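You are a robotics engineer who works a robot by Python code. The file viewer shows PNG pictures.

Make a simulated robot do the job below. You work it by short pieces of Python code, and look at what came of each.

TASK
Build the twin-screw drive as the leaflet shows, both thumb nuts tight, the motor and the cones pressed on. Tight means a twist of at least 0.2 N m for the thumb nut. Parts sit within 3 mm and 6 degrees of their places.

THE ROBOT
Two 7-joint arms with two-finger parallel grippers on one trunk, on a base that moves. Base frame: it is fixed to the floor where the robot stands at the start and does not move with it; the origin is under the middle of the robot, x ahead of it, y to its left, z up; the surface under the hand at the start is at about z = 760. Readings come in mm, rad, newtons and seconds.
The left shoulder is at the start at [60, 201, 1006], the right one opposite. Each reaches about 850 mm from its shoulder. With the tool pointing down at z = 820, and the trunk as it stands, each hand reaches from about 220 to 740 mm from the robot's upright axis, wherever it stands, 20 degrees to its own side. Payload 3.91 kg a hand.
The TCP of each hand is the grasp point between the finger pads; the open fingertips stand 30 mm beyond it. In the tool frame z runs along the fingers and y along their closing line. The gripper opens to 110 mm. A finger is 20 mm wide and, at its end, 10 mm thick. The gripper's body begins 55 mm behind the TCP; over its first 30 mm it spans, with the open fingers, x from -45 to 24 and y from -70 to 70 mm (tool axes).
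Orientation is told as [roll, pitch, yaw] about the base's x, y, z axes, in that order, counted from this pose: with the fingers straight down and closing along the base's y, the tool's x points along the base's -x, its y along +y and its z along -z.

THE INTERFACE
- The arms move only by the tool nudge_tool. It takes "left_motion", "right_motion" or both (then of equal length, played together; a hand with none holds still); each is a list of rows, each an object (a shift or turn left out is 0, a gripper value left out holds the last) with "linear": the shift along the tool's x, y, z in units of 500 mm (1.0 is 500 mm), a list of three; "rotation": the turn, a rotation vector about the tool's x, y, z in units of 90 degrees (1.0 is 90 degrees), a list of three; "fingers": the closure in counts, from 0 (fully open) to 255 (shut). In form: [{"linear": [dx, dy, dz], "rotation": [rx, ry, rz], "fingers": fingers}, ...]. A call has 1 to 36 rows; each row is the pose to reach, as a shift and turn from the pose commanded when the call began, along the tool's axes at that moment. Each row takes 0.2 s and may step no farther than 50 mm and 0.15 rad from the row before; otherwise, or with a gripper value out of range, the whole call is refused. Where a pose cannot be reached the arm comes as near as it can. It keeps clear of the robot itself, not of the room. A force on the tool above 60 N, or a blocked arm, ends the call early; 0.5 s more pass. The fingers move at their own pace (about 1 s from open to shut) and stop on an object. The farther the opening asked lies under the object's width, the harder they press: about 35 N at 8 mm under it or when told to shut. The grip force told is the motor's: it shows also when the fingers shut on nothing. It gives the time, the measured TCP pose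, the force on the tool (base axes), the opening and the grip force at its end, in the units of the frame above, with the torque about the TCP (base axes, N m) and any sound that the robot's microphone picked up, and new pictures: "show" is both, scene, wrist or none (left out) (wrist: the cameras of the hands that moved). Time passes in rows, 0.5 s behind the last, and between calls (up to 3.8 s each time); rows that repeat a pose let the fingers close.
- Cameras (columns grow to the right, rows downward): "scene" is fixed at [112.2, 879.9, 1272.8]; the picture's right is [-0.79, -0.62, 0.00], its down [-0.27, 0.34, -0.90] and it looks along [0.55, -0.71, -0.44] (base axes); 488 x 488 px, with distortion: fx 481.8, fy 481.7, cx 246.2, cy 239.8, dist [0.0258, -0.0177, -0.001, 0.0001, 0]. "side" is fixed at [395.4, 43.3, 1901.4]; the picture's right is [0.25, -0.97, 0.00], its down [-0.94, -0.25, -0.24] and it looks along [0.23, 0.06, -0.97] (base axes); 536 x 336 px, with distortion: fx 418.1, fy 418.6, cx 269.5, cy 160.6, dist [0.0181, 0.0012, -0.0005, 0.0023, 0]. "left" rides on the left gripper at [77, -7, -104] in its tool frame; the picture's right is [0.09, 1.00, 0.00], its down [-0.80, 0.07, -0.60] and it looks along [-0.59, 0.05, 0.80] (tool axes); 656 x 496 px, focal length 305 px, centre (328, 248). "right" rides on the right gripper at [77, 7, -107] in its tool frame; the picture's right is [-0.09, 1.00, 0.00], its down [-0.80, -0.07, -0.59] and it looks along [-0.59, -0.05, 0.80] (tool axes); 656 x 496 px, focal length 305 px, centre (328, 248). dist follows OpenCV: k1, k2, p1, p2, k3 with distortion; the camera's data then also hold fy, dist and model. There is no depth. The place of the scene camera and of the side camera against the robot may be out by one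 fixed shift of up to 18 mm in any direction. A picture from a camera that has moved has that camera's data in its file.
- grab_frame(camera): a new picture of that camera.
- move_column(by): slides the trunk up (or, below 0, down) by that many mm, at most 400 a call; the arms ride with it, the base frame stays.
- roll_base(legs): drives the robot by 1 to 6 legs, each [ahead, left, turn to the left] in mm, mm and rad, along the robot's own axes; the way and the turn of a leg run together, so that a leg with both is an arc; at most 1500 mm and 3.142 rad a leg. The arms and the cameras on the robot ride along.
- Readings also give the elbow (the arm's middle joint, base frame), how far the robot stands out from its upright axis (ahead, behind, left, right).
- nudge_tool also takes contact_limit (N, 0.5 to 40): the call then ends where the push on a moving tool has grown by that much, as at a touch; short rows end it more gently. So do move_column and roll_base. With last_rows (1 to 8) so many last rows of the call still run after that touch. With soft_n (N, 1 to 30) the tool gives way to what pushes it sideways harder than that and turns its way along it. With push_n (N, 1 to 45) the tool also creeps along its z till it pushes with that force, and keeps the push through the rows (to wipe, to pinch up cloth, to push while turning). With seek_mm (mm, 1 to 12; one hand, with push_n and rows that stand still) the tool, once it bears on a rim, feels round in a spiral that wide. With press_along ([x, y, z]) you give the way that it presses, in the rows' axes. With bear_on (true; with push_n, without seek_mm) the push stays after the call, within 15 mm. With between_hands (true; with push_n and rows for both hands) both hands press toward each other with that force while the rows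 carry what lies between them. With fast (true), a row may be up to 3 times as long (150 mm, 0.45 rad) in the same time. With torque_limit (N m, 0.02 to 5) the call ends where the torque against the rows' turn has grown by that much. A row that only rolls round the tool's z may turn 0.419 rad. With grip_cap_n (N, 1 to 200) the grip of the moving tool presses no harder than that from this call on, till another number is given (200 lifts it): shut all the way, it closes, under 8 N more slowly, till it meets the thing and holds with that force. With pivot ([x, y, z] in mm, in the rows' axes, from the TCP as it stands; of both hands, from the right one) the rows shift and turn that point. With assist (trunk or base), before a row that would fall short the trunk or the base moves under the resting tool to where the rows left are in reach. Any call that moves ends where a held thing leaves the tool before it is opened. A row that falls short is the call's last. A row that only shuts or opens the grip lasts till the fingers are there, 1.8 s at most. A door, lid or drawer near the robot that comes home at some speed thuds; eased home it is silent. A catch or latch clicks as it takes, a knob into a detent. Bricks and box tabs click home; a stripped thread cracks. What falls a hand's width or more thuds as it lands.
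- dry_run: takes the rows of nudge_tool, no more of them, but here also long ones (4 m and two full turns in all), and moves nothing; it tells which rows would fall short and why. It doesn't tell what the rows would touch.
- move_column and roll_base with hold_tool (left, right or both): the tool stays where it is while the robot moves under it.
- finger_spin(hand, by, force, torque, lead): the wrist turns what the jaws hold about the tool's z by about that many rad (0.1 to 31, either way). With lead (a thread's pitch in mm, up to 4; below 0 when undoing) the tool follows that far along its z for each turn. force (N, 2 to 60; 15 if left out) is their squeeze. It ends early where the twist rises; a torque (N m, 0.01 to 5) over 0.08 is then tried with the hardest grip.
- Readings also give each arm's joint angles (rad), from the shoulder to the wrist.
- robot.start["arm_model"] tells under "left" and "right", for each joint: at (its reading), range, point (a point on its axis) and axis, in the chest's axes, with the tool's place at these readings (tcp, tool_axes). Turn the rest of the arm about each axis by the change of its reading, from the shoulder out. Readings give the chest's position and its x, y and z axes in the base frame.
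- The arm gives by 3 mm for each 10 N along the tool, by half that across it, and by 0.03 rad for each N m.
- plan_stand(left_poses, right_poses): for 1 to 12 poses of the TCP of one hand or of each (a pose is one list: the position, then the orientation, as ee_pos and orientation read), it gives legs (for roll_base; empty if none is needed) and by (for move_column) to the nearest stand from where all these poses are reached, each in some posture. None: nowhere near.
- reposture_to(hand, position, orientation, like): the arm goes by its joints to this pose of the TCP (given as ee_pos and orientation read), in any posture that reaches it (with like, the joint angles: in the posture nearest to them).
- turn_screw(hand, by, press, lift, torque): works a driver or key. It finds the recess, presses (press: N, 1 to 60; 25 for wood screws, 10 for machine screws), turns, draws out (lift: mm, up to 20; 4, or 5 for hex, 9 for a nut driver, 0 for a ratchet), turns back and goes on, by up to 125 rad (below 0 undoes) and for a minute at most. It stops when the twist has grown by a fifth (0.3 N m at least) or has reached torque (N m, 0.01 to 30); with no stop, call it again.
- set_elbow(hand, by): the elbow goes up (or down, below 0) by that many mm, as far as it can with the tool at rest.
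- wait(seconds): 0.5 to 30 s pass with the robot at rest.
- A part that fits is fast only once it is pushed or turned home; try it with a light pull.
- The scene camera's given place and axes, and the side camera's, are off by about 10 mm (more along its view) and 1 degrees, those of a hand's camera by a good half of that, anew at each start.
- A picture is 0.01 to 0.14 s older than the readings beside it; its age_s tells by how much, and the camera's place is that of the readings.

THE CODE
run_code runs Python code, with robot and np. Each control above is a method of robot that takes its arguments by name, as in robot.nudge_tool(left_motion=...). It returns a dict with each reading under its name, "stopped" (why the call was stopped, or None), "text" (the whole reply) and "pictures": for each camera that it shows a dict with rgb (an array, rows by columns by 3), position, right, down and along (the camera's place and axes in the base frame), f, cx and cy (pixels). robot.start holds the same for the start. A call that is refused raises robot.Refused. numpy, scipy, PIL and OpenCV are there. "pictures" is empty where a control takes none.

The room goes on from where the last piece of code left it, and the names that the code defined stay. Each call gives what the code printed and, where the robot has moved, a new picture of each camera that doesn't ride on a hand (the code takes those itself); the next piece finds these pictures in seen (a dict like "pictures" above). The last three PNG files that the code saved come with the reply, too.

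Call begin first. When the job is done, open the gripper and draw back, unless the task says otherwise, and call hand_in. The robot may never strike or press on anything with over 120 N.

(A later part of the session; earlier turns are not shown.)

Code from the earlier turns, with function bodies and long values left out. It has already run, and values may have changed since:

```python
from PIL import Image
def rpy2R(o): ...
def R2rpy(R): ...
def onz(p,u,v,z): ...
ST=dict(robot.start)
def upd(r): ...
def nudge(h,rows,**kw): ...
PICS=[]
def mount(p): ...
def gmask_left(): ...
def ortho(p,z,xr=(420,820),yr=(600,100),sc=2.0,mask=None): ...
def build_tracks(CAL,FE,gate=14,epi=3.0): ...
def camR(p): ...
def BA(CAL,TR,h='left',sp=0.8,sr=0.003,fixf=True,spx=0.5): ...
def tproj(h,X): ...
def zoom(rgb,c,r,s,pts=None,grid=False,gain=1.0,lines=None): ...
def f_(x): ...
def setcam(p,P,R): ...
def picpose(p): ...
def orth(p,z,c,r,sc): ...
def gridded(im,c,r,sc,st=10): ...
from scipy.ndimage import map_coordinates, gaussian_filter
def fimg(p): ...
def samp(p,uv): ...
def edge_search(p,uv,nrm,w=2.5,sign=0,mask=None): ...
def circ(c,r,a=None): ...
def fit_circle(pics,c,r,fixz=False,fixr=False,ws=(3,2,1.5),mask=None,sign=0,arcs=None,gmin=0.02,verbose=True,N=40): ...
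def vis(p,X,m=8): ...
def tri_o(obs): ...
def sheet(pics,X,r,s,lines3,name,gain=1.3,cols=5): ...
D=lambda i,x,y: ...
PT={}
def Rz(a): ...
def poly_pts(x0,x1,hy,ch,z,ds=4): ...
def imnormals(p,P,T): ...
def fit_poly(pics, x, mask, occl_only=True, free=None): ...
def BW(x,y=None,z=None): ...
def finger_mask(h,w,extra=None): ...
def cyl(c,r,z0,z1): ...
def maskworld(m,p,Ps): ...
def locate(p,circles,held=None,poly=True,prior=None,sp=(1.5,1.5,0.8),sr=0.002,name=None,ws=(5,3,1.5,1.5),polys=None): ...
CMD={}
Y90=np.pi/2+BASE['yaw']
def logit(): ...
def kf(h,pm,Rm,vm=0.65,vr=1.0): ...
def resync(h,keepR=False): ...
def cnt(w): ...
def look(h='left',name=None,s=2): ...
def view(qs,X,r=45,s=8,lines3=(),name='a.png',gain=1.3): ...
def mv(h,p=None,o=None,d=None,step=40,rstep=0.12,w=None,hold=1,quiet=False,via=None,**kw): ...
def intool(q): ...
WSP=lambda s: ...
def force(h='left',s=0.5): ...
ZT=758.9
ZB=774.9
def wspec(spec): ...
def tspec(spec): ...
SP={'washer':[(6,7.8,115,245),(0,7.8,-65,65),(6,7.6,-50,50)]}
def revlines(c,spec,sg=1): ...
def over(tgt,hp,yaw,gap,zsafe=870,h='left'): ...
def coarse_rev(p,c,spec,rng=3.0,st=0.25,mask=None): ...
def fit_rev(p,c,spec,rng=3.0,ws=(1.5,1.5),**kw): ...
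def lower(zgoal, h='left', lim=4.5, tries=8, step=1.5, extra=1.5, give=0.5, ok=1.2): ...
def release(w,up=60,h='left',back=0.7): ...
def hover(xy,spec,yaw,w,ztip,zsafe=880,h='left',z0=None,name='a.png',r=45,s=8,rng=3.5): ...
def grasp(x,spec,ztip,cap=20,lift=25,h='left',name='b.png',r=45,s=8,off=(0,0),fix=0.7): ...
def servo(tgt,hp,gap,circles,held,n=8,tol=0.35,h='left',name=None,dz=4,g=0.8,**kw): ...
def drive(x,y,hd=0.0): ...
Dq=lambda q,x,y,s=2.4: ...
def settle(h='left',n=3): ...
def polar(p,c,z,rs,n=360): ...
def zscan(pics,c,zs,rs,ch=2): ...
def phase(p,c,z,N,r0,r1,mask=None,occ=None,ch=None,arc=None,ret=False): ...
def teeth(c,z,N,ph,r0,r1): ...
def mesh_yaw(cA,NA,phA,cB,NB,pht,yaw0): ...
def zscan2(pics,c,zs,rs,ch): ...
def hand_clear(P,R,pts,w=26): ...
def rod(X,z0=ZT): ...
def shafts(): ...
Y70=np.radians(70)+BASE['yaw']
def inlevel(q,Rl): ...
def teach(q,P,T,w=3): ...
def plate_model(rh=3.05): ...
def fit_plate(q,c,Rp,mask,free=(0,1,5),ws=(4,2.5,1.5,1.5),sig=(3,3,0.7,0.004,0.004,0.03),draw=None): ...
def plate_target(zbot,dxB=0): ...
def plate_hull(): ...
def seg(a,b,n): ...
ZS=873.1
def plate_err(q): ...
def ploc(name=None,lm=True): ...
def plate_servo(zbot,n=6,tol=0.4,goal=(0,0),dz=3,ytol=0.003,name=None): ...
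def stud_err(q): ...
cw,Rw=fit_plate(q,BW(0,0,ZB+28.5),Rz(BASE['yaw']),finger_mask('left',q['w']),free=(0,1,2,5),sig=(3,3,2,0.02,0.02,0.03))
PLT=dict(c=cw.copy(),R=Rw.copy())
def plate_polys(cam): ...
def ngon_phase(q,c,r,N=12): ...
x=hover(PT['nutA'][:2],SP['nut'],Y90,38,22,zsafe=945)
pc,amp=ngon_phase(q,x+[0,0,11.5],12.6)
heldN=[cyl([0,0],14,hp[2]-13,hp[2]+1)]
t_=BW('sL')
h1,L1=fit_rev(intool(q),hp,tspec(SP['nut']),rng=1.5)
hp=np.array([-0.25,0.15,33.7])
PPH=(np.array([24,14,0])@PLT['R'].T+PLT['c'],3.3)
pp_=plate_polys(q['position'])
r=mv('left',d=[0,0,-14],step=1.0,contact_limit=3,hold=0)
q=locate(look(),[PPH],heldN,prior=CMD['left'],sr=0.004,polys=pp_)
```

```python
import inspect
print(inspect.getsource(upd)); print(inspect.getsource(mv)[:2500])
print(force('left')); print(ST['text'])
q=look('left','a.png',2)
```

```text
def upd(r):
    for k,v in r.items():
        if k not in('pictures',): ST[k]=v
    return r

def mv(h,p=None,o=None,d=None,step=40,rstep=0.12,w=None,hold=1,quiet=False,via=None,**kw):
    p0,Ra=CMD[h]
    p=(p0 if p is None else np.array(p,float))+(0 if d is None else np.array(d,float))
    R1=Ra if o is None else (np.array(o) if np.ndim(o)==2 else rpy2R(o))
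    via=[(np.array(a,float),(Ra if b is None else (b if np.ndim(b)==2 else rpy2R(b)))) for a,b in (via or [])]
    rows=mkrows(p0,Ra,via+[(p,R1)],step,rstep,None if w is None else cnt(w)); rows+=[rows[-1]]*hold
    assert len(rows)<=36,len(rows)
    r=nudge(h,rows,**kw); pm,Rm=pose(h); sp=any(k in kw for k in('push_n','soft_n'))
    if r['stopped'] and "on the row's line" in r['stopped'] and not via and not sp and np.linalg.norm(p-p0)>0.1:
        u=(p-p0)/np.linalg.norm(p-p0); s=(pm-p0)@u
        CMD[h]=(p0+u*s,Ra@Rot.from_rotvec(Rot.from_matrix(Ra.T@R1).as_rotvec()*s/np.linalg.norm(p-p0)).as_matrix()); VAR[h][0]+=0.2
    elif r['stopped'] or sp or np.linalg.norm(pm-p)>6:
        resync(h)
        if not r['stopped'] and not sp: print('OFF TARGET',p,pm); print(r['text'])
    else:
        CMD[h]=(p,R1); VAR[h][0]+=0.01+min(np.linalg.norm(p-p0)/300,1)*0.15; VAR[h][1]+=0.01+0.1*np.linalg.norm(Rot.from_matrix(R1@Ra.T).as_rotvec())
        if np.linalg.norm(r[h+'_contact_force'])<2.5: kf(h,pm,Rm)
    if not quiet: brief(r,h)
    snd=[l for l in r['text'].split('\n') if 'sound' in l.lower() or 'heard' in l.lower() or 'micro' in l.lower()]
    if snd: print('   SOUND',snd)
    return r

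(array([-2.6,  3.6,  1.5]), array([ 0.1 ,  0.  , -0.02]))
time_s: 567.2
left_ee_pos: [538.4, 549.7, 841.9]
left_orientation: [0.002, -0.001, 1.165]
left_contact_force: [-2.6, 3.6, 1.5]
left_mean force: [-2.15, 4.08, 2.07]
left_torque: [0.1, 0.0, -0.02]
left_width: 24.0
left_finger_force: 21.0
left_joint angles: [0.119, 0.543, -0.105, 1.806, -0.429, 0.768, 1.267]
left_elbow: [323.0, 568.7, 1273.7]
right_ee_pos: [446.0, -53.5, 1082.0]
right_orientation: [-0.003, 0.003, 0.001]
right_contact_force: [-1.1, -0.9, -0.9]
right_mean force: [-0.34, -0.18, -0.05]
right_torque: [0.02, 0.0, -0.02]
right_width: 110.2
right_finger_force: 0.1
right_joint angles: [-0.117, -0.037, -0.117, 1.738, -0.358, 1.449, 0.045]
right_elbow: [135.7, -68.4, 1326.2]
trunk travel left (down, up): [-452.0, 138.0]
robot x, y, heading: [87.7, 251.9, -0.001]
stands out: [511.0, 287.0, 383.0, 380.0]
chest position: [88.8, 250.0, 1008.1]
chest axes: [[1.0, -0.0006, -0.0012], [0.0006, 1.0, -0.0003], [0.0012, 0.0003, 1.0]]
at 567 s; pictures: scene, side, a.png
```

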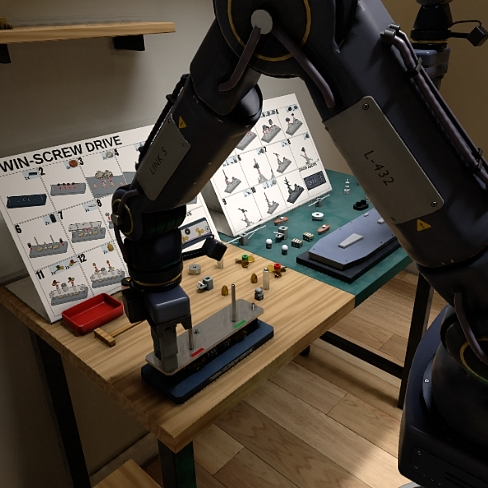

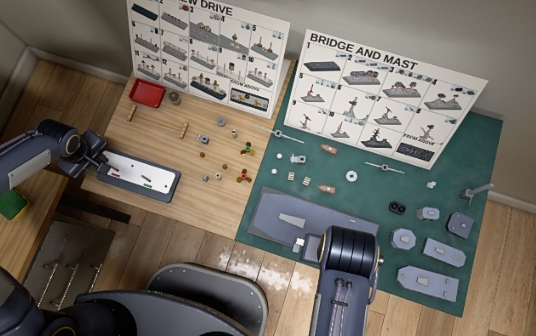

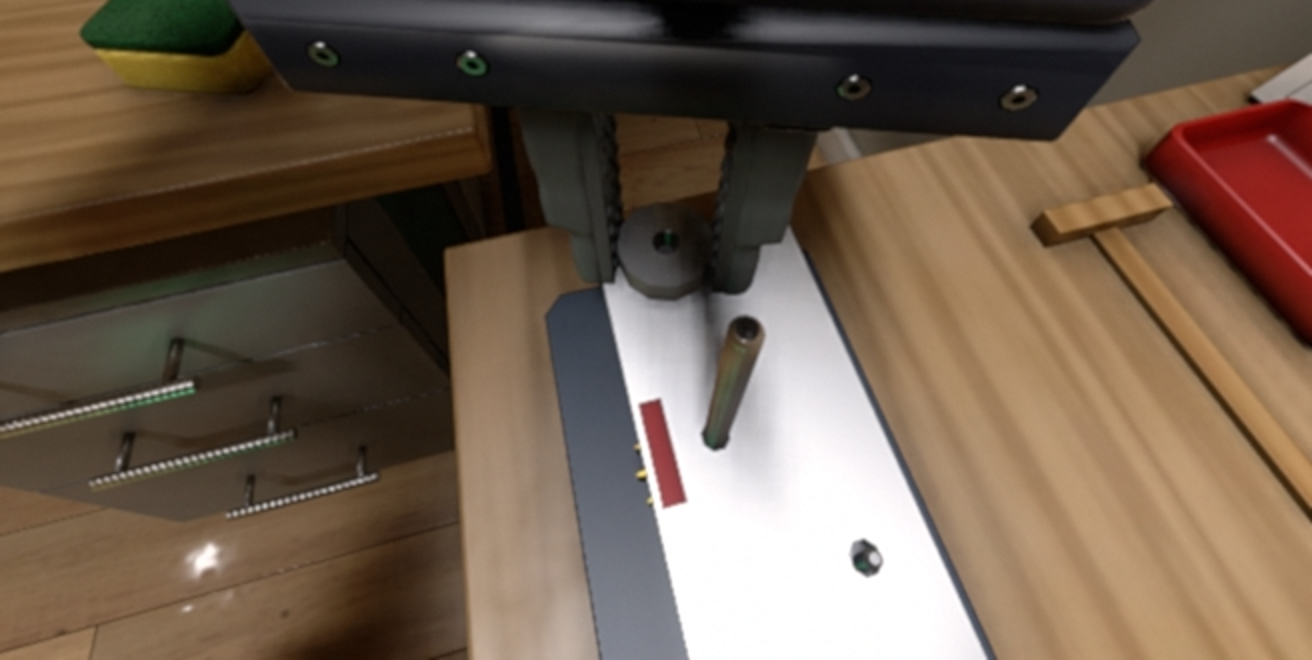

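```python
mv('left',d=[-0.3,0.6,0],quiet=True)
print(force('left'), ST['left_ee_pos'])
def roll(h,ang,step=0.25,dz=0,**kw):
    n=int(np.ceil(abs(ang)/step))
    rows=[{'linear':[0,0,dz*(i+1)/n/500],'rotation':[0,0,ang*(i+1)/n/(np.pi/2)]} for i in range(n)]
    rows+=[rows[-1]]
    r=nudge(h,rows,**kw); resync(h); return r
r=roll('left',1.8,0.2,push_n=3,torque_limit=0.15)
print(r['text'])
print(force('left'), ST['left_ee_pos'])
```

```text
(array([-0.6,  1.8,  2.7]), array([0.05, 0.02, 0.04])) [538.4, 549.8, 841.9]
time_s: 570.5
left_ee_pos: [537.3, 549.2, 841.9]
left_orientation: [0.0, -0.002, -0.646]
left_contact_force: [1.1, -2.9, 1.1]
left_torque: [-0.03, 0.0, -0.03]
left_width: 24.0
left_finger_force: 20.9
left_joint angles: [0.401, 0.553, 0.264, 1.81, -0.665, 0.841, -0.36]
left_elbow: [311.4, 615.2, 1254.9]
right_ee_pos: [446.0, -54.2, 1081.8]
right_orientation: [-0.001, 0.003, -0.001]
right_contact_force: [0.8, -0.1, 0.2]
right_torque: [0.0, 0.04, -0.03]
right_width: 110.2
right_finger_force: 0.1
right_joint angles: [-0.117, -0.038, -0.117, 1.738, -0.358, 1.449, 0.045]
right_elbow: [135.7, -68.4, 1326.2]
left joints allow a turn about the tool's z of: [2.967, -4.712]
trunk travel left (down, up): [-452.0, 138.0]
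robot x, y, heading: [87.7, 251.8, -0.001]
stands out: [502.0, 287.0, 436.0, 380.0]
chest position: [89.1, 249.4, 1008.1]
chest axes: [[1.0, -0.0008, -0.0015], [0.0008, 1.0, 0.0003], [0.0015, -0.0003, 1.0]]
(array([ 2.2, -4.3,  1.5]), array([ 0.01, -0.03,  0.05])) [537.3, 549.3, 841.9]
at 571 s; pictures: scene, side
```

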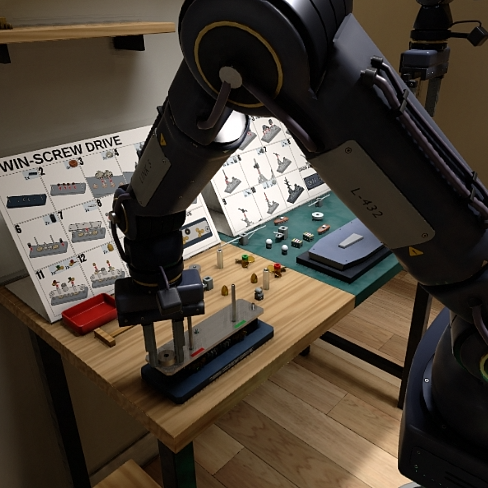

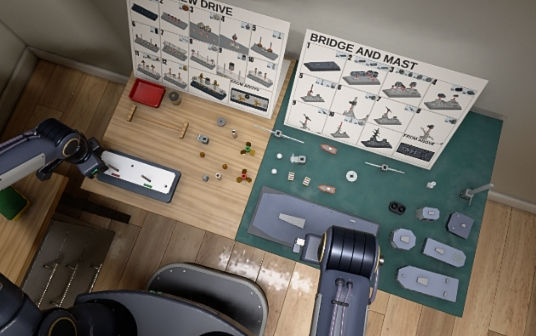

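```python
mv('left',d=[0.3,-0.6,0],quiet=True)
print(force('left'), ST['left_ee_pos'])
q0=look('left'); h0,L0=fit_rev(intool(q0),hp,tspec(SP['nut']))
print('nut bottom world', q0['P']+q0['Rt']@h0)
r=upd(robot.finger_spin(hand='left',by=6.28,force=15,torque=0.3,lead=1.0)); resync('left'); print(r['text'])
q1=look('left'); h1,L1=fit_rev(intool(q1),hp,tspec(SP['nut']))
print('nut bottom world', q1['P']+q1['Rt']@h1)
c=[0,0,28]
Image.fromarray(np.hstack([view(intool(q0),c,55,8,lines3=L0,name=None,gain=1.6),view(intool(q1),c,55,8,lines3=L1,name=None,gain=1.6)])).save('a.png')
```

```text
(array([-0.1, -1.1,  2.6]), array([-0.07,  0.  , -0.02])) [537.4, 549.2, 841.9]
  rev [-0.3  -0.13 33.7 ] n 78 / 90 med 0.24
nut bottom world [537.81374481 548.28134431 808.20065761]
time_s: 597.9
left_ee_pos: [537.4, 548.6, 839.3]
left_orientation: [0.002, -0.004, -0.634]
left_contact_force: [0.4, -0.7, 0.1]
left_mean force: [0.09, -0.06, -0.31]
left_torque: [0.02, 0.02, -0.03]
left_width: 39.0
left_finger_force: 0.1
left_joint angles: [0.265, 0.539, 0.08, 1.819, -0.553, 0.787, -0.436]
left_elbow: [313.4, 593.7, 1264.9]
right_ee_pos: [446.0, -53.8, 1081.9]
right_orientation: [-0.001, 0.003, 0.001]
right_contact_force: [0.3, -0.4, 0.1]
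right_mean force: [0.0, 0.11, -0.02]
right_torque: [-0.04, 0.0, 0.01]
right_width: 110.2
right_finger_force: 0.0
right_joint angles: [-0.117, -0.038, -0.117, 1.738, -0.358, 1.449, 0.045]
right_elbow: [135.7, -68.4, 1326.2]
trunk travel left (down, up): [-452.0, 138.0]
robot x, y, heading: [87.7, 251.9, -0.001]
stands out: [501.0, 287.0, 411.0, 380.0]
chest position: [89.1, 249.8, 1008.1]
chest axes: [[1.0, -0.0006, -0.0015], [0.0006, 1.0, 0.0], [0.0015, 0.0, 1.0]]
fingers rolled: 6.283
strokes: 4
  rev [-1.85  0.09 33.7 ] n 80 / 90 med 0.32
nut bottom world [538.76430978 548.44017815 805.95134371]
at 598 s; pictures: scene, side, a.png
```

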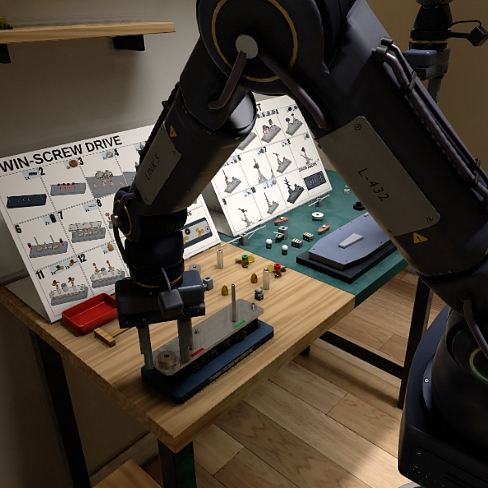

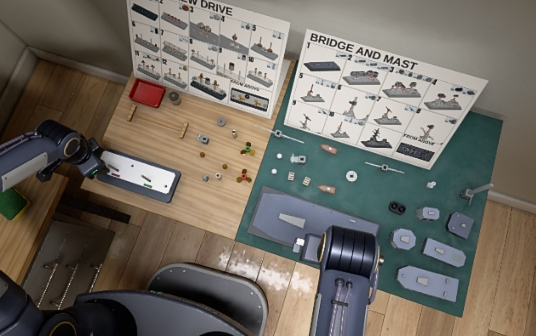

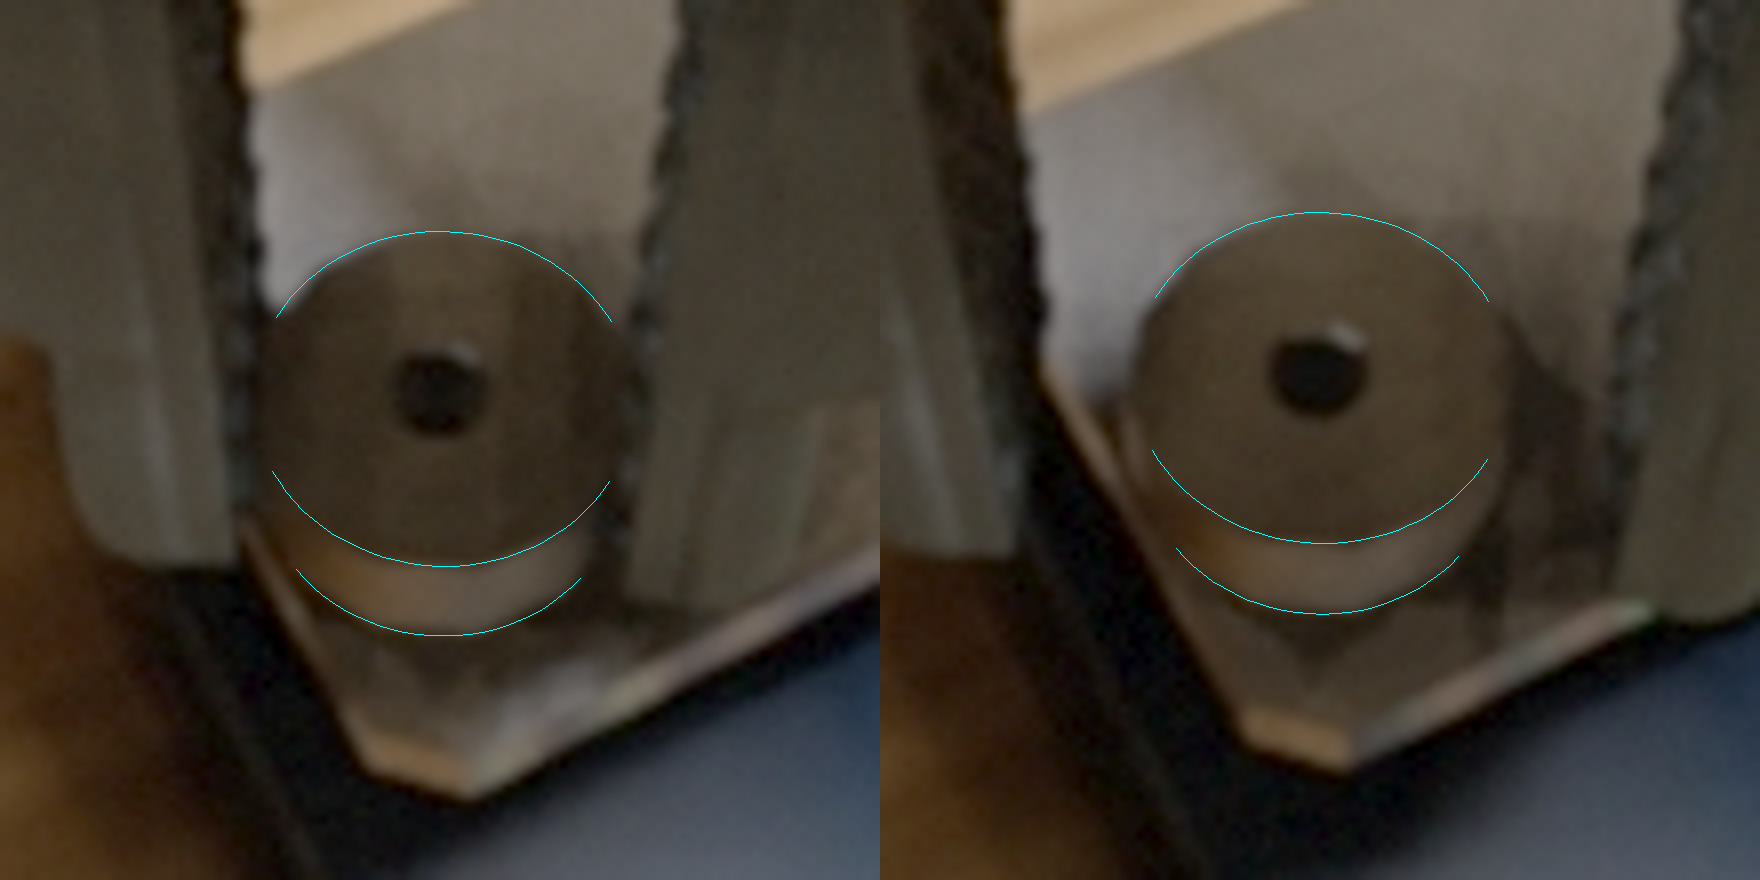

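```python
print(SP['nut'], BW('sL'), BW('sR'), PLT)
pz=CMD['left'][0].copy()
mv('left',[pz[0],pz[1],850],[0,0,-0.634],w=50,hold=3)
qa=look('left')
mv('left',[pz[0],pz[1],850],[0,0,Y90],hold=3)
qb=look('left')
view([qa,qb],np.r_[BW('sL')[:2],812],55,8,gain=1.5)
```

```text
[(11.5, 12.6, 115, 245), (11.5, 12.6, -60, 60), (0.8, 12.6, -50, 50)] [537.65463962 549.79636414 815.6       ] [527.02536038 366.10363586 815.6       ] {'c': array([532.56316373, 458.32070855, 803.31264229]), 'R': array([[ 0.99839791,  0.05658282,  0.        ],
       [-0.05658282,  0.99839791,  0.        ],
       [ 0.        ,  0.        ,  1.        ]])}
left pos [537.2, 548.9, 850.8] ori [0.0, -0.004, -0.634] F [-0.4, 0.0, 0.2] T [-0.01, 0.01, -0.03] w 49.7 ff 0.1 stop None
left pos [536.8, 549.4, 850.1] ori [0.001, -0.001, 1.514] F [0.7, -0.1, -0.1] T [-0.01, 0.0, 0.0] w 49.7 ff 0.1 stop None
at 603 s; pictures: scene, side, a.png
```

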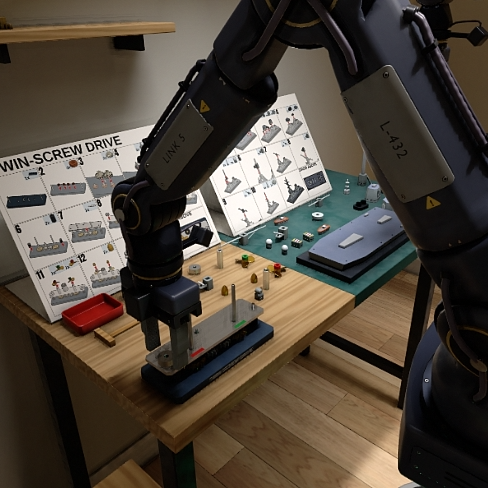

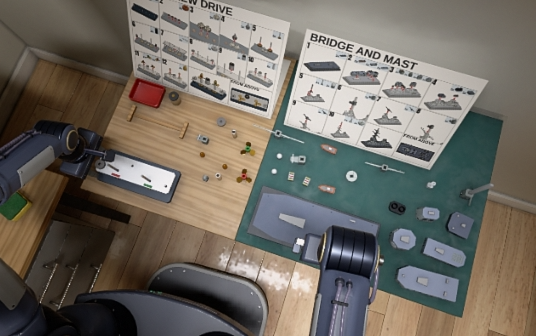

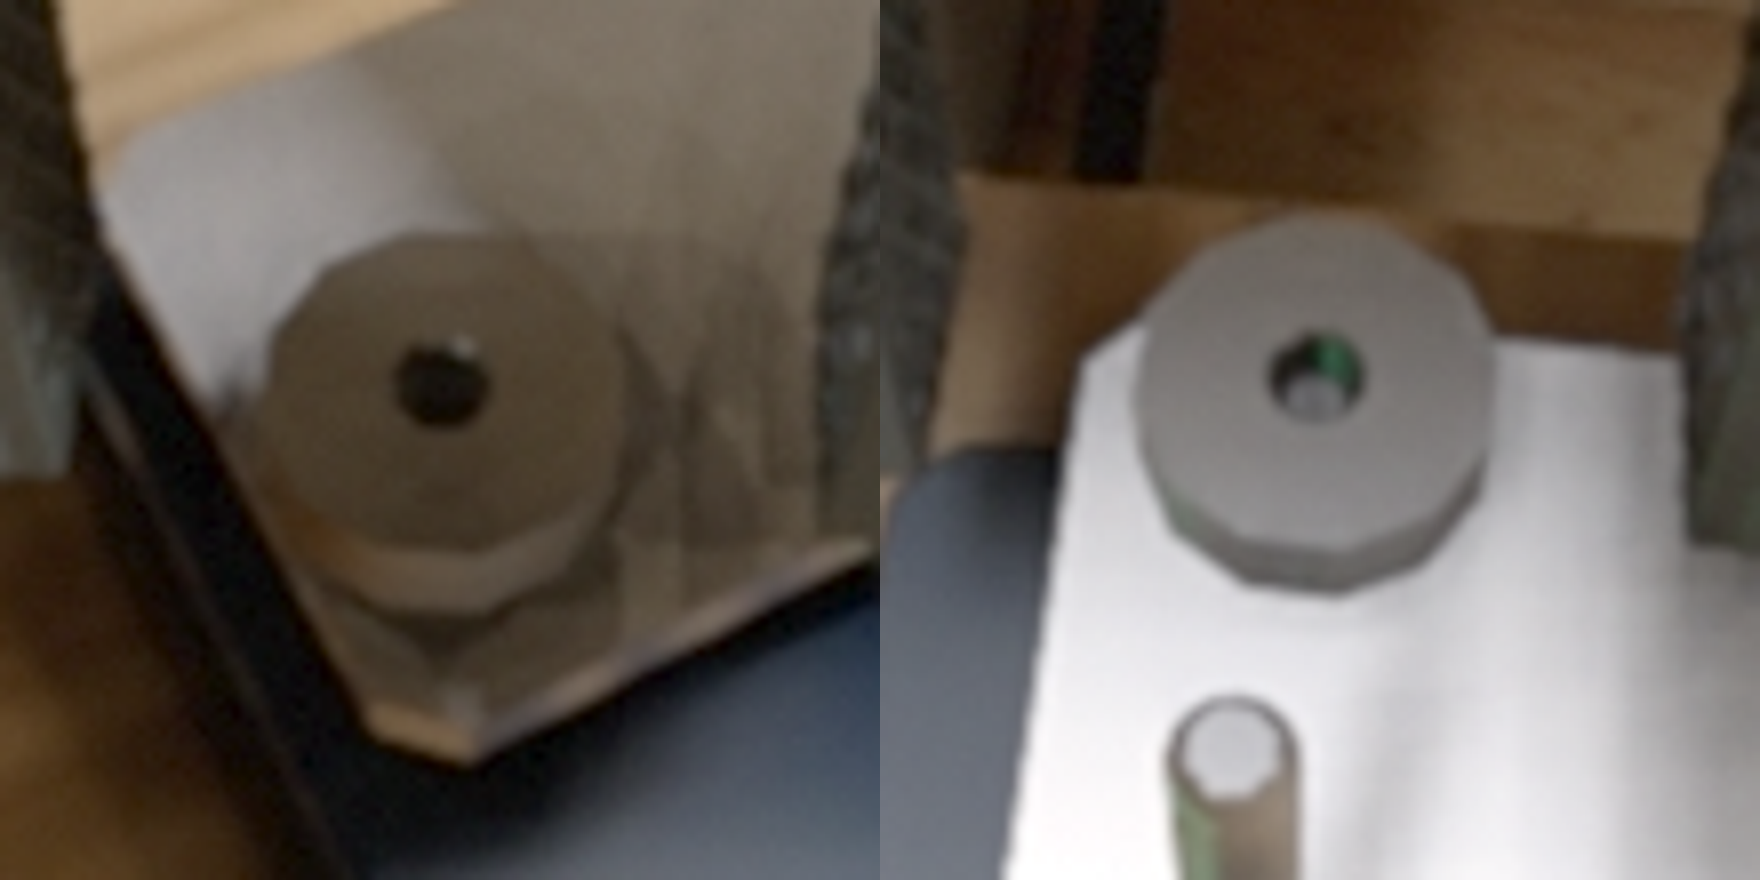

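```python
def nutz(qs,st='sL',z0=807):
    out=[]
    for q in qs:
        ql=locate(q,[],None,prior=(q['P'],q['Rt']),sr=0.004,polys=plate_polys(q['position']))
        x,L=fit_rev(ql,np.r_[BW(st)[:2],z0],SP['nut'],mask=finger_mask('left',q['w']))
        d=x+[0,0,8]-ql['position']; d/=-d[2]
        t=((BW(st)[:2]-x[:2])@d[:2])/(d[:2]@d[:2])
        print('fit',ql['fit'],ql['dx'][:3].round(2),'nut bottom z',round(z0-t,2),'lat',(x[:2]+t*d[:2]-BW(st)[:2]).round(2)); out.append((ql,L))
    return out
o=nutz([qa,qb])
```

```text
rev [538.82 548.88 807.  ] n 81 / 90 med 0.35
fit (9, 0.09) [ 0.77 -0.04  0.14] nut bottom z 809.84 lat [-0.07 -0.12]
  rev [537.78 550.64 807.  ] n 84 / 90 med 0.44
fit (91, 0.15) [ 0.45 -1.23  0.32] nut bottom z 808.6 lat [0.13 0.  ]
at 603 s; pictures: none, as the robot has not moved
```

```python
ph=ngon_phase(o[1][0],np.r_[BW('sL')[:2],808.6+11.5],12.6); print(ph)
dxy=o[1][0]['dx'][:2]; print(dxy, CMD['left'][0])
```

```text
(np.float64(-0.2590063484428729), np.float64(0.06923994728760037))
[ 0.45187313 -1.23365146] [537.18385256 549.38312096 850.10422988]
at 603 s; pictures: none, as the robot has not moved
```

```python
mv('left',[537.9,550.2,840.5],[0,0,1.5736],w=36,step=5,hold=2,contact_limit=5)
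mv('left',w=0,hold=3,grip_cap_n=20)
def logf():
    F,T=force('left'); print(' pos',ST['left_ee_pos'],'yaw',ST['left_orientation'][2],'F',F,'T',T,'w',ST['left_width'],'j7',ST['left_joint angles'][6]); return F,T
logf()
for i in range(3):
    r=roll('left',1.2,0.2,push_n=5,torque_limit=0.15); print(r['stopped']); F,T=logf()
    if r['stopped']: break
```

```text
left pos [538.5, 549.5, 840.4] ori [0.002, 0.005, 1.57] F [0.4, -0.1, 0.3] T [0.02, -0.01, 0.01] w 35.6 ff 0.1 stop None
left pos [536.1, 550.5, 839.4] ori [0.002, 0.008, 1.568] F [-3.0, -0.3, 0.6] T [0.04, 0.11, -0.05] w 24.6 ff 20.0 stop None
 pos [536.1, 550.5, 839.4] yaw 1.568 F [-2.2  0.1  0.6] T [ 0.01  0.04 -0.04] w 24.6 j7 1.44
None
 pos [538.6, 549.5, 840.1] yaw 0.374 F [-2.5 -1.5  4.3] T [-0.02  0.03  0.01] w 24.5 j7 0.433
None
 pos [537.3, 548.4, 839.6] yaw -0.828 F [-2.8 -5.8  3.4] T [-0.01  0.02 -0.01] w 24.5 j7 -0.62
None
 pos [537.1, 547.6, 837.4] yaw -2.031 F [-6.4 -3.6  4.8] T [-0.1   0.13  0.05] w 24.5 j7 -1.703
at 613 s; pictures: scene, side
```

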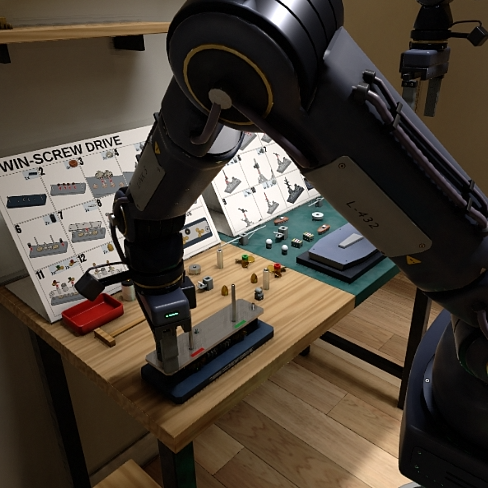

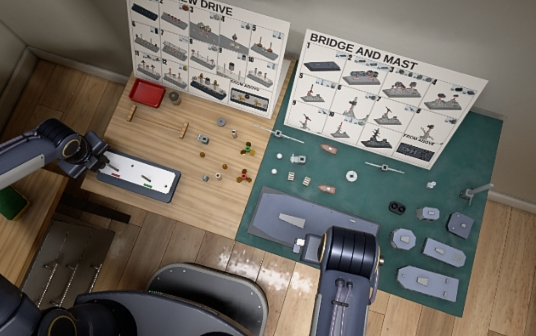

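```python
p0,R0=CMD['left']
mv('left',d=[0,0,0.8],quiet=True,hold=0)
mv('left',w=40,hold=3)
mv('left',[537.2,549.4,850],[0,0,-0.3],w=50,hold=0,quiet=True)
mv('left',[537.2,549.4,850],[0,0,Y90],w=50,hold=3)
qc=look('left')
o=nutz([qc])
view([qb,qc],np.r_[BW('sL')[:2],812],45,10,gain=1.5)
```

```text
left pos [535.8, 548.6, 839.4] ori [-0.003, -0.008, -2.033] F [-0.5, -0.5, -0.9] T [0.02, 0.02, -0.02] w 40.4 ff 0.0 stop None
left pos [538.0, 550.9, 848.1] ori [0.003, -0.01, 0.878] F [-0.3, -0.4, 0.4] T [0.0, 0.0, -0.02] w 50.6 ff 0.1 stop None
  rev [535.83 549.56 807.  ] n 82 / 90 med 0.52
fit (15, 0.32) [-0.31 -0.57  0.05] nut bottom z 803.52 lat [-0.06 -0.46]
at 622 s; pictures: scene, side, a.png
```

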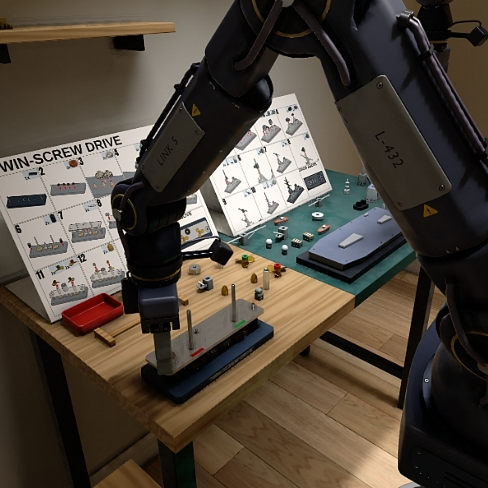

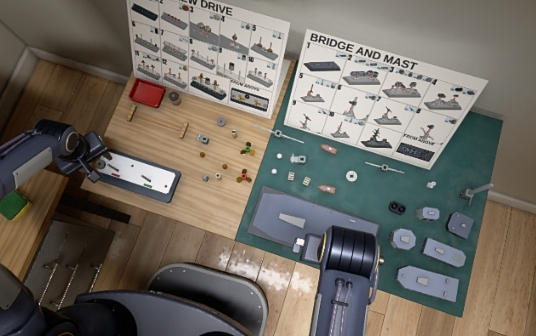

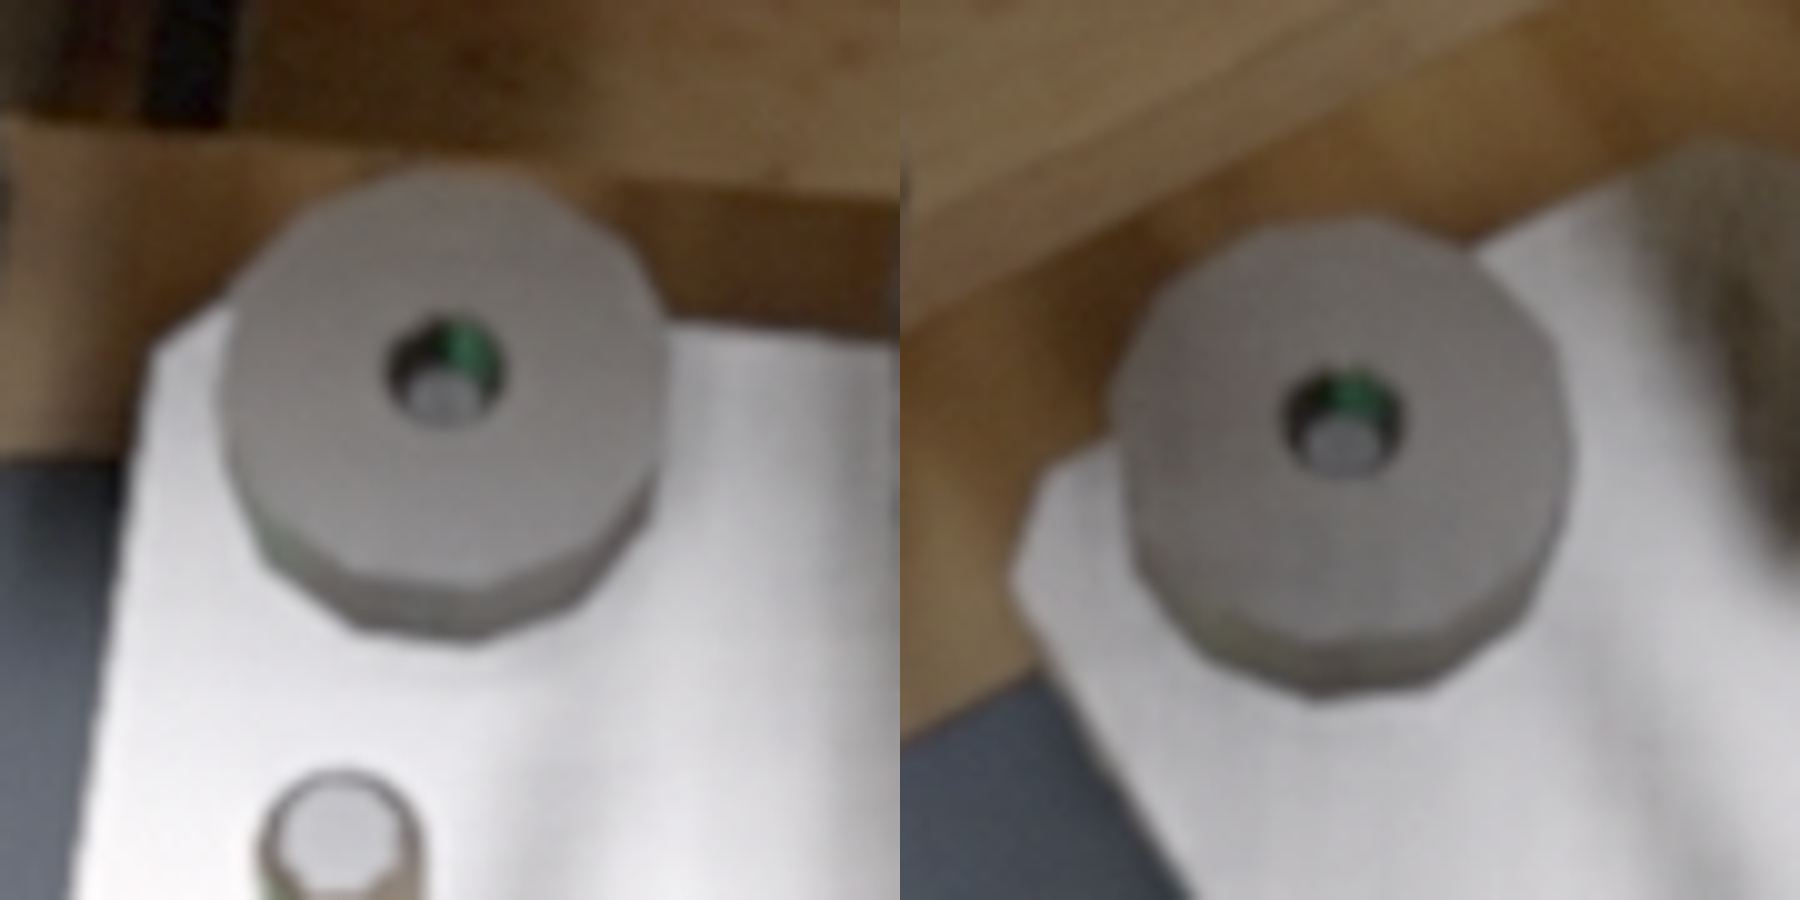

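```python
print(ST['text']); print(CMD['left'])
print([ (j['range']) for j in robot.start['arm_model']['left']['joints']] if 'joints' in robot.start['arm_model']['left'] else robot.start['arm_model']['left'])
```

```text
time_s: 621.7
left_ee_pos: [538.0, 550.9, 848.1]
left_orientation: [0.003, -0.01, 0.878]
left_contact_force: [-0.3, -0.4, 0.4]
left_mean force: [-0.05, -0.15, 0.02]
left_torque: [0.0, 0.0, -0.02]
left_width: 50.6
left_finger_force: 0.1
left_joint angles: [-0.038, 0.543, -0.304, 1.808, -0.29, 0.749, 0.866]
left_elbow: [322.3, 545.1, 1281.2]
right_ee_pos: [445.3, -56.0, 1080.3]
right_orientation: [-0.001, 0.003, 0.001]
right_contact_force: [0.4, 1.1, 0.0]
right_mean force: [0.28, 0.0, 0.16]
right_torque: [-0.01, -0.02, 0.01]
right_width: 110.2
right_finger_force: 0.0
right_joint angles: [-0.117, -0.038, -0.117, 1.74, -0.358, 1.449, 0.045]
right_elbow: [135.1, -70.2, 1322.9]
left joints allow a turn about the tool's z of: [4.363, -3.142]
trunk travel left (down, up): [-452.0, 138.0]
robot x, y, heading: [87.7, 251.9, -0.001]
stands out: [508.0, 287.0, 355.0, 380.0]
chest position: [90.3, 249.0, 1008.6]
chest axes: [[1.0, -0.0006, -0.0015], [0.0006, 1.0, 0.0001], [0.0015, -0.0001, 1.0]]
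(array([537.61261761, 550.0814781 , 849.37296991]), array([[-0.98286106,  0.18424412,  0.00618409],
       [ 0.18426831,  0.98286939,  0.00359737],
       [-0.00541536,  0.00467525, -0.99997441]]))
{'at': [-0.14347, 0.01431, 0.0452, 1.69053, -0.34505, 1.50866, 0.22288], 'range': [[-2.25147, 2.25147], [-1.46608, 2.05949], [-2.56563, 2.56563], [0.03491, 2.6529], [-2.86234, 2.86234], [-2.00713, 2.00713], [-3.00197, 3.00197]], 'point': [[58.7, 145.8, -150.8], [58.5, 200.9, 0.4], [59.8, 235.4, 95.7], [62.8, 316.0, 318.2], [160.0, 294.0, 312.2], [366.5, 247.2, 299.4], [366.7, 247.2, 229.4]], 'axis': [[-0.0014, 0.3424, 0.9396], [0.1436, 0.9299, -0.3387], [-0.0127, -0.3405, -0.9402], [0.1881, 0.9227, -0.3367], [-0.9735, 0.2204, 0.0603], [0.2209, 0.9753, 0.001], [-0.002, -0.0005, 1.0]], 'slides': [False, False, False, False, False, False, False], 'tcp': [366.9, 247.3, 94.4], 'tool_axes': [[-1.0, -0.0001, -0.002], [-0.0001, 1.0, 0.0005], [0.002, 0.0005, -1.0]]}
at 622 s; pictures: none, as the robot has not moved
```

```python
R0=np.diag([-1.,1.,-1.])
resync('left'); print(R2rpy(CMD['left'][1]), CMD['left'][0])
# list globals that helpers rely on, so as not to overwrite them
import types
used=set()
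def names(co):
    s=set(co.co_names)
    for k in co.co_consts:
        if isinstance(k,types.CodeType): s|=names(k)
    return s
G_=globals()
for k,v in list(G_.items()):
    if isinstance(v,types.FunctionType) and v.__globals__ is G_:
        used|={n for n in names(v.__code__) if n in G_ and not isinstance(G_[n],(types.FunctionType,types.ModuleType))}
print(sorted(used))
```

```text
[ 0.003 -0.01   0.878] [538.  550.9 848.1]
['B', 'BASE', 'BM', 'CC', 'CMD', 'GM', 'HOLES', 'LM', 'LOG', 'M0', 'MT', 'OCC', 'P', 'PICS', 'PLT', 'POLY', 'R', 'R0', 'Rot', 'SP', 'ST', 'T', 'VAR', 'ZB', 'ZF', 'ZT', 'hR', 'hc', 'lil_matrix', 'obs', 'pins', 'r_', 'robot', 'scene0', 'side0', 'x']
at 622 s; pictures: none, as the robot has not moved
```

```python
def nutview(st='sL',z=850):
    s_=BW(st)
    mv('left',[s_[0],s_[1],z],[0,0,Y90],w=44,hold=3,quiet=True)
    return look('left')
def nutgeom(q,st='sL',z0=807):
    ql=locate(q,[],None,prior=(q['P'],q['Rt']),sr=0.004,polys=plate_polys(q['position']))
    xx,LL=fit_rev(ql,np.r_[BW(st)[:2],z0],SP['nut'],mask=finger_mask('left',q['w']))
    d_=xx+[0,0,8]-ql['position']; d_/=-d_[2]
    t=((BW(st)[:2]-xx[:2])@d_[:2])/(d_[:2]@d_[:2])
    ph=ngon_phase(ql,xx+[0,0,11.5],12.6)
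    print('fit',ql['fit'],ql['dx'][:3].round(2),'nut bottom z',round(z0-t,2),'phase deg',round(np.degrees(ph[0]),1),round(ph[1],2)); return ql,z0-t,ph[0]
qd=nutview(); ql,zn,ph=nutgeom(qd)
yaw=ph+np.radians(75); yaw=Y90+((yaw-Y90+np.pi/12)%(np.pi/6)-np.pi/12)
sL=BW('sL')
mv('left',[sL[0],sL[1],840.5],[0,0,yaw],w=34,step=5,hold=2,contact_limit=5)
r=upd(robot.finger_spin(hand='left',by=12.57,force=15,torque=0.3,lead=1.0)); resync('left'); print('\n'.join(l for l in r['text'].split('\n') if not l.startswith('right')))
mv('left',d=[0,0,4],quiet=True,hold=0)
qe=nutview(); ql,zn,ph=nutgeom(qe)
view([qd,qe],np.r_[BW('sL')[:2],812],45,10,gain=1.5)
```

```text
rev [537.74 549.85 807.  ] n 84 / 90 med 0.56
fit (90, 0.1) [ 1.   -0.55  0.13] nut bottom z 807.1 phase deg -12.3 0.17
left pos [539.3, 549.4, 841.1] ori [-0.003, 0.005, 1.611] F [0.6, -0.5, -1.2] T [0.0, 0.03, 0.02] w 34.4 ff 0.0 stop None
time_s: 664.7
left_ee_pos: [537.4, 548.9, 839.8]
left_orientation: [-0.006, 0.0, -1.543]
left_contact_force: [0.3, -0.5, 0.2]
left_mean force: [-0.22, 0.6, -0.41]
left_torque: [-0.01, -0.01, 0.02]
left_width: 38.5
left_finger_force: 0.1
left_joint angles: [0.319, 0.552, 0.155, 1.808, -0.6, 0.819, -1.307]
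left_elbow: [317.3, 599.3, 1258.9]
trunk travel left (down, up): [-452.0, 138.0]
robot x, y, heading: [87.7, 251.8, -0.001]
stands out: [506.0, 287.0, 421.0, 380.0]
chest position: [90.3, 249.1, 1008.6]
chest axes: [[1.0, -0.0006, -0.0015], [0.0006, 1.0, -0.0001], [0.0015, 0.0001, 1.0]]
fingers rolled: 12.566
strokes: 5
  rev [538.15 548.43 807.  ] n 64 / 90 med 0.23
fit (91, 0.2) [ 1.01 -0.38 -0.03] nut bottom z 804.27 phase deg -12.4 0.1
at 671 s; pictures: scene, side, a.png
```

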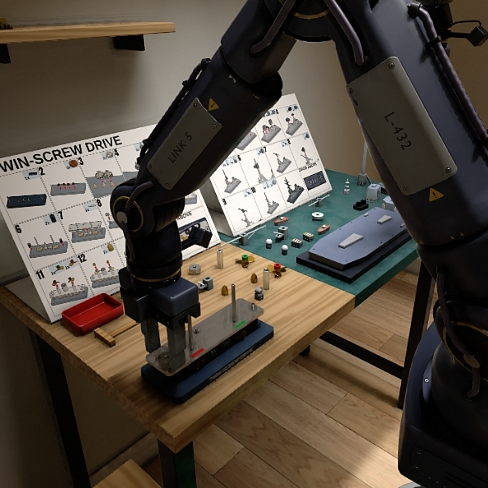

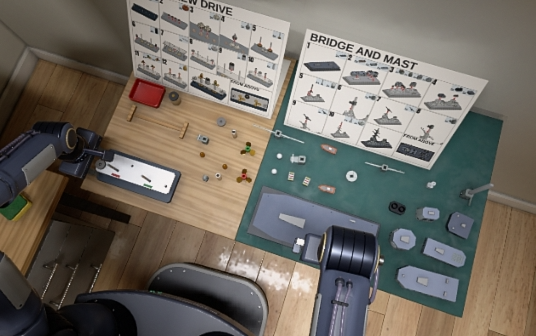

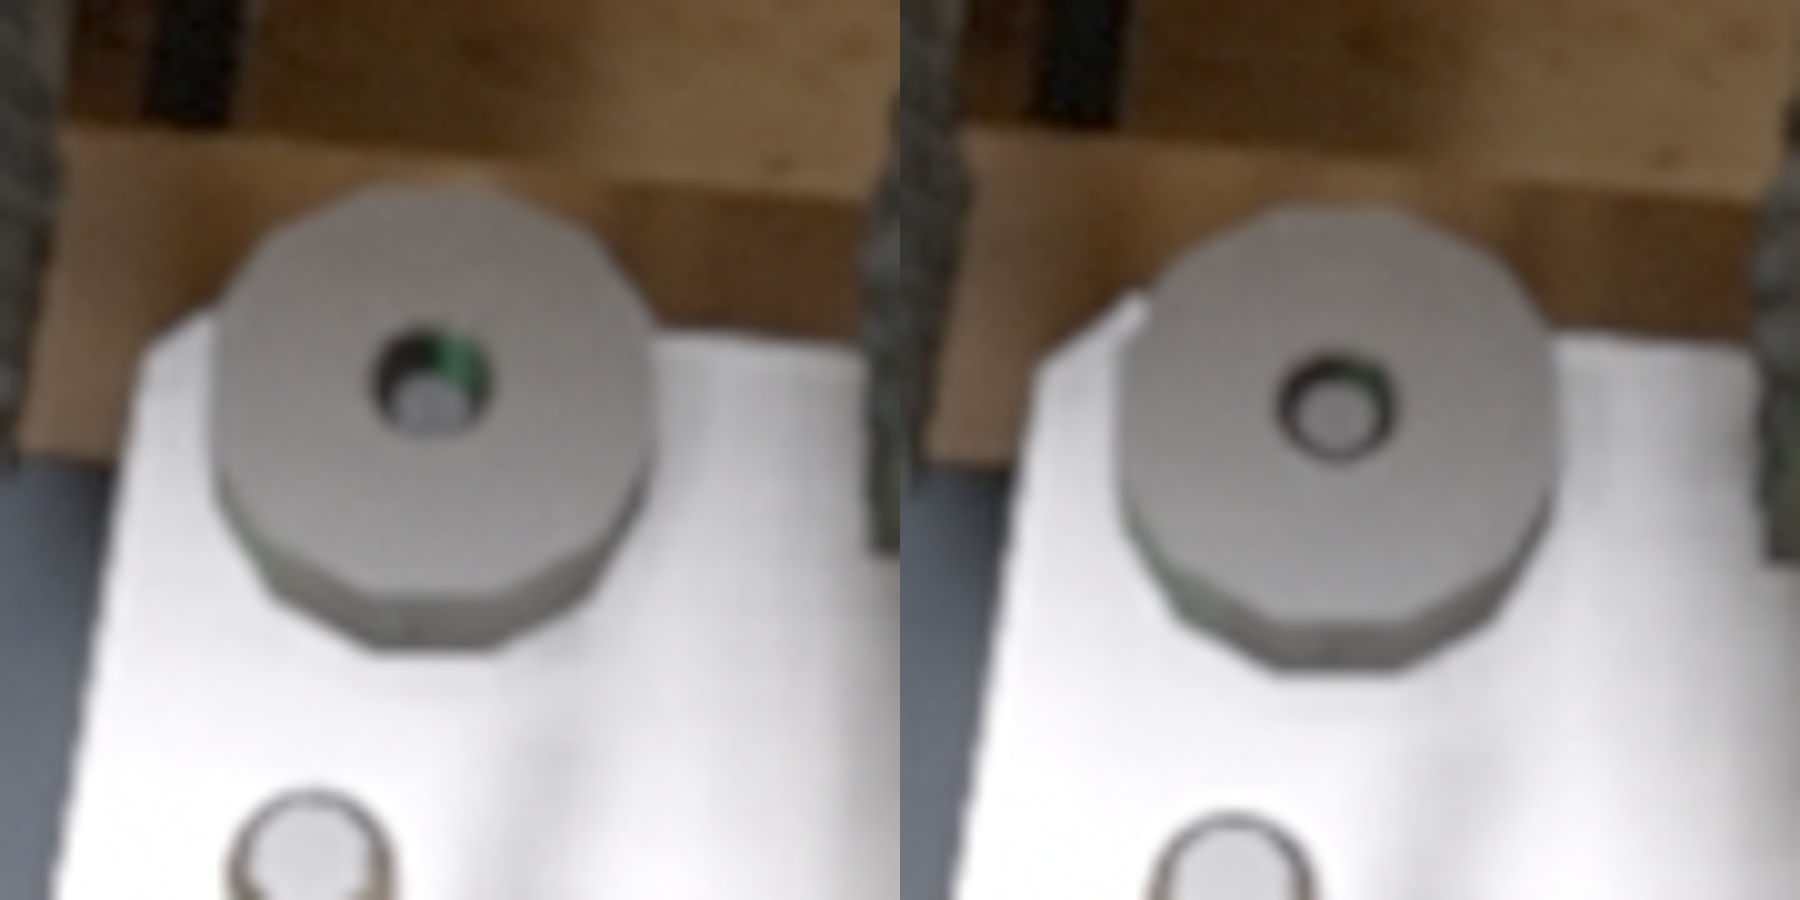

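```python
def flatyaw(ph,ref=Y90):
    y_=ph+np.radians(75); return ref+((y_-ref+np.pi/12)%(np.pi/6)-np.pi/12)
def ltext(r): print('\n'.join(l for l in r['text'].split('\n') if not l.startswith(('right','chest','stands','trunk','robot'))))
mv('left',[sL[0]-0.3,sL[1]+0.2,837.8],[0,0,flatyaw(ph)],w=34,step=5,hold=2,contact_limit=5)
r=upd(robot.finger_spin(hand='left',by=10,force=15,torque=0.3,lead=1.25)); resync('left'); ltext(r)
mv('left',d=[0,0,4],quiet=True,hold=0)
qf=nutview(); ql,zn,ph=nutgeom(qf,z0=803.5)
view([qe,qf],np.r_[BW('sL')[:2],812],45,10,gain=1.5)
```

```text
left pos [537.1, 550.1, 836.9] ori [0.0, 0.002, 1.621] F [0.3, 0.7, -0.4] T [0.02, 0.02, 0.0] w 33.6 ff 0.0 stop None
time_s: 701.6
left_ee_pos: [537.9, 547.8, 837.3]
left_orientation: [-0.003, -0.012, -2.089]
left_contact_force: [0.4, -0.4, 0.4]
left_mean force: [0.27, 0.48, -0.21]
left_torque: [-0.01, 0.02, -0.02]
left_width: 38.9
left_finger_force: 0.1
left_joint angles: [0.398, 0.564, 0.253, 1.805, -0.653, 0.843, -1.817]
left_elbow: [315.7, 615.7, 1252.6]
fingers rolled: 10.001
strokes: 4
  rev [535.78 551.47 803.5 ] n 78 / 90 med 0.42
fit (10, 0.51) [ 0.29  0.32 -0.  ] nut bottom z 808.27 phase deg 0.4 0.14
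at 706 s; pictures: scene, side, a.png
```

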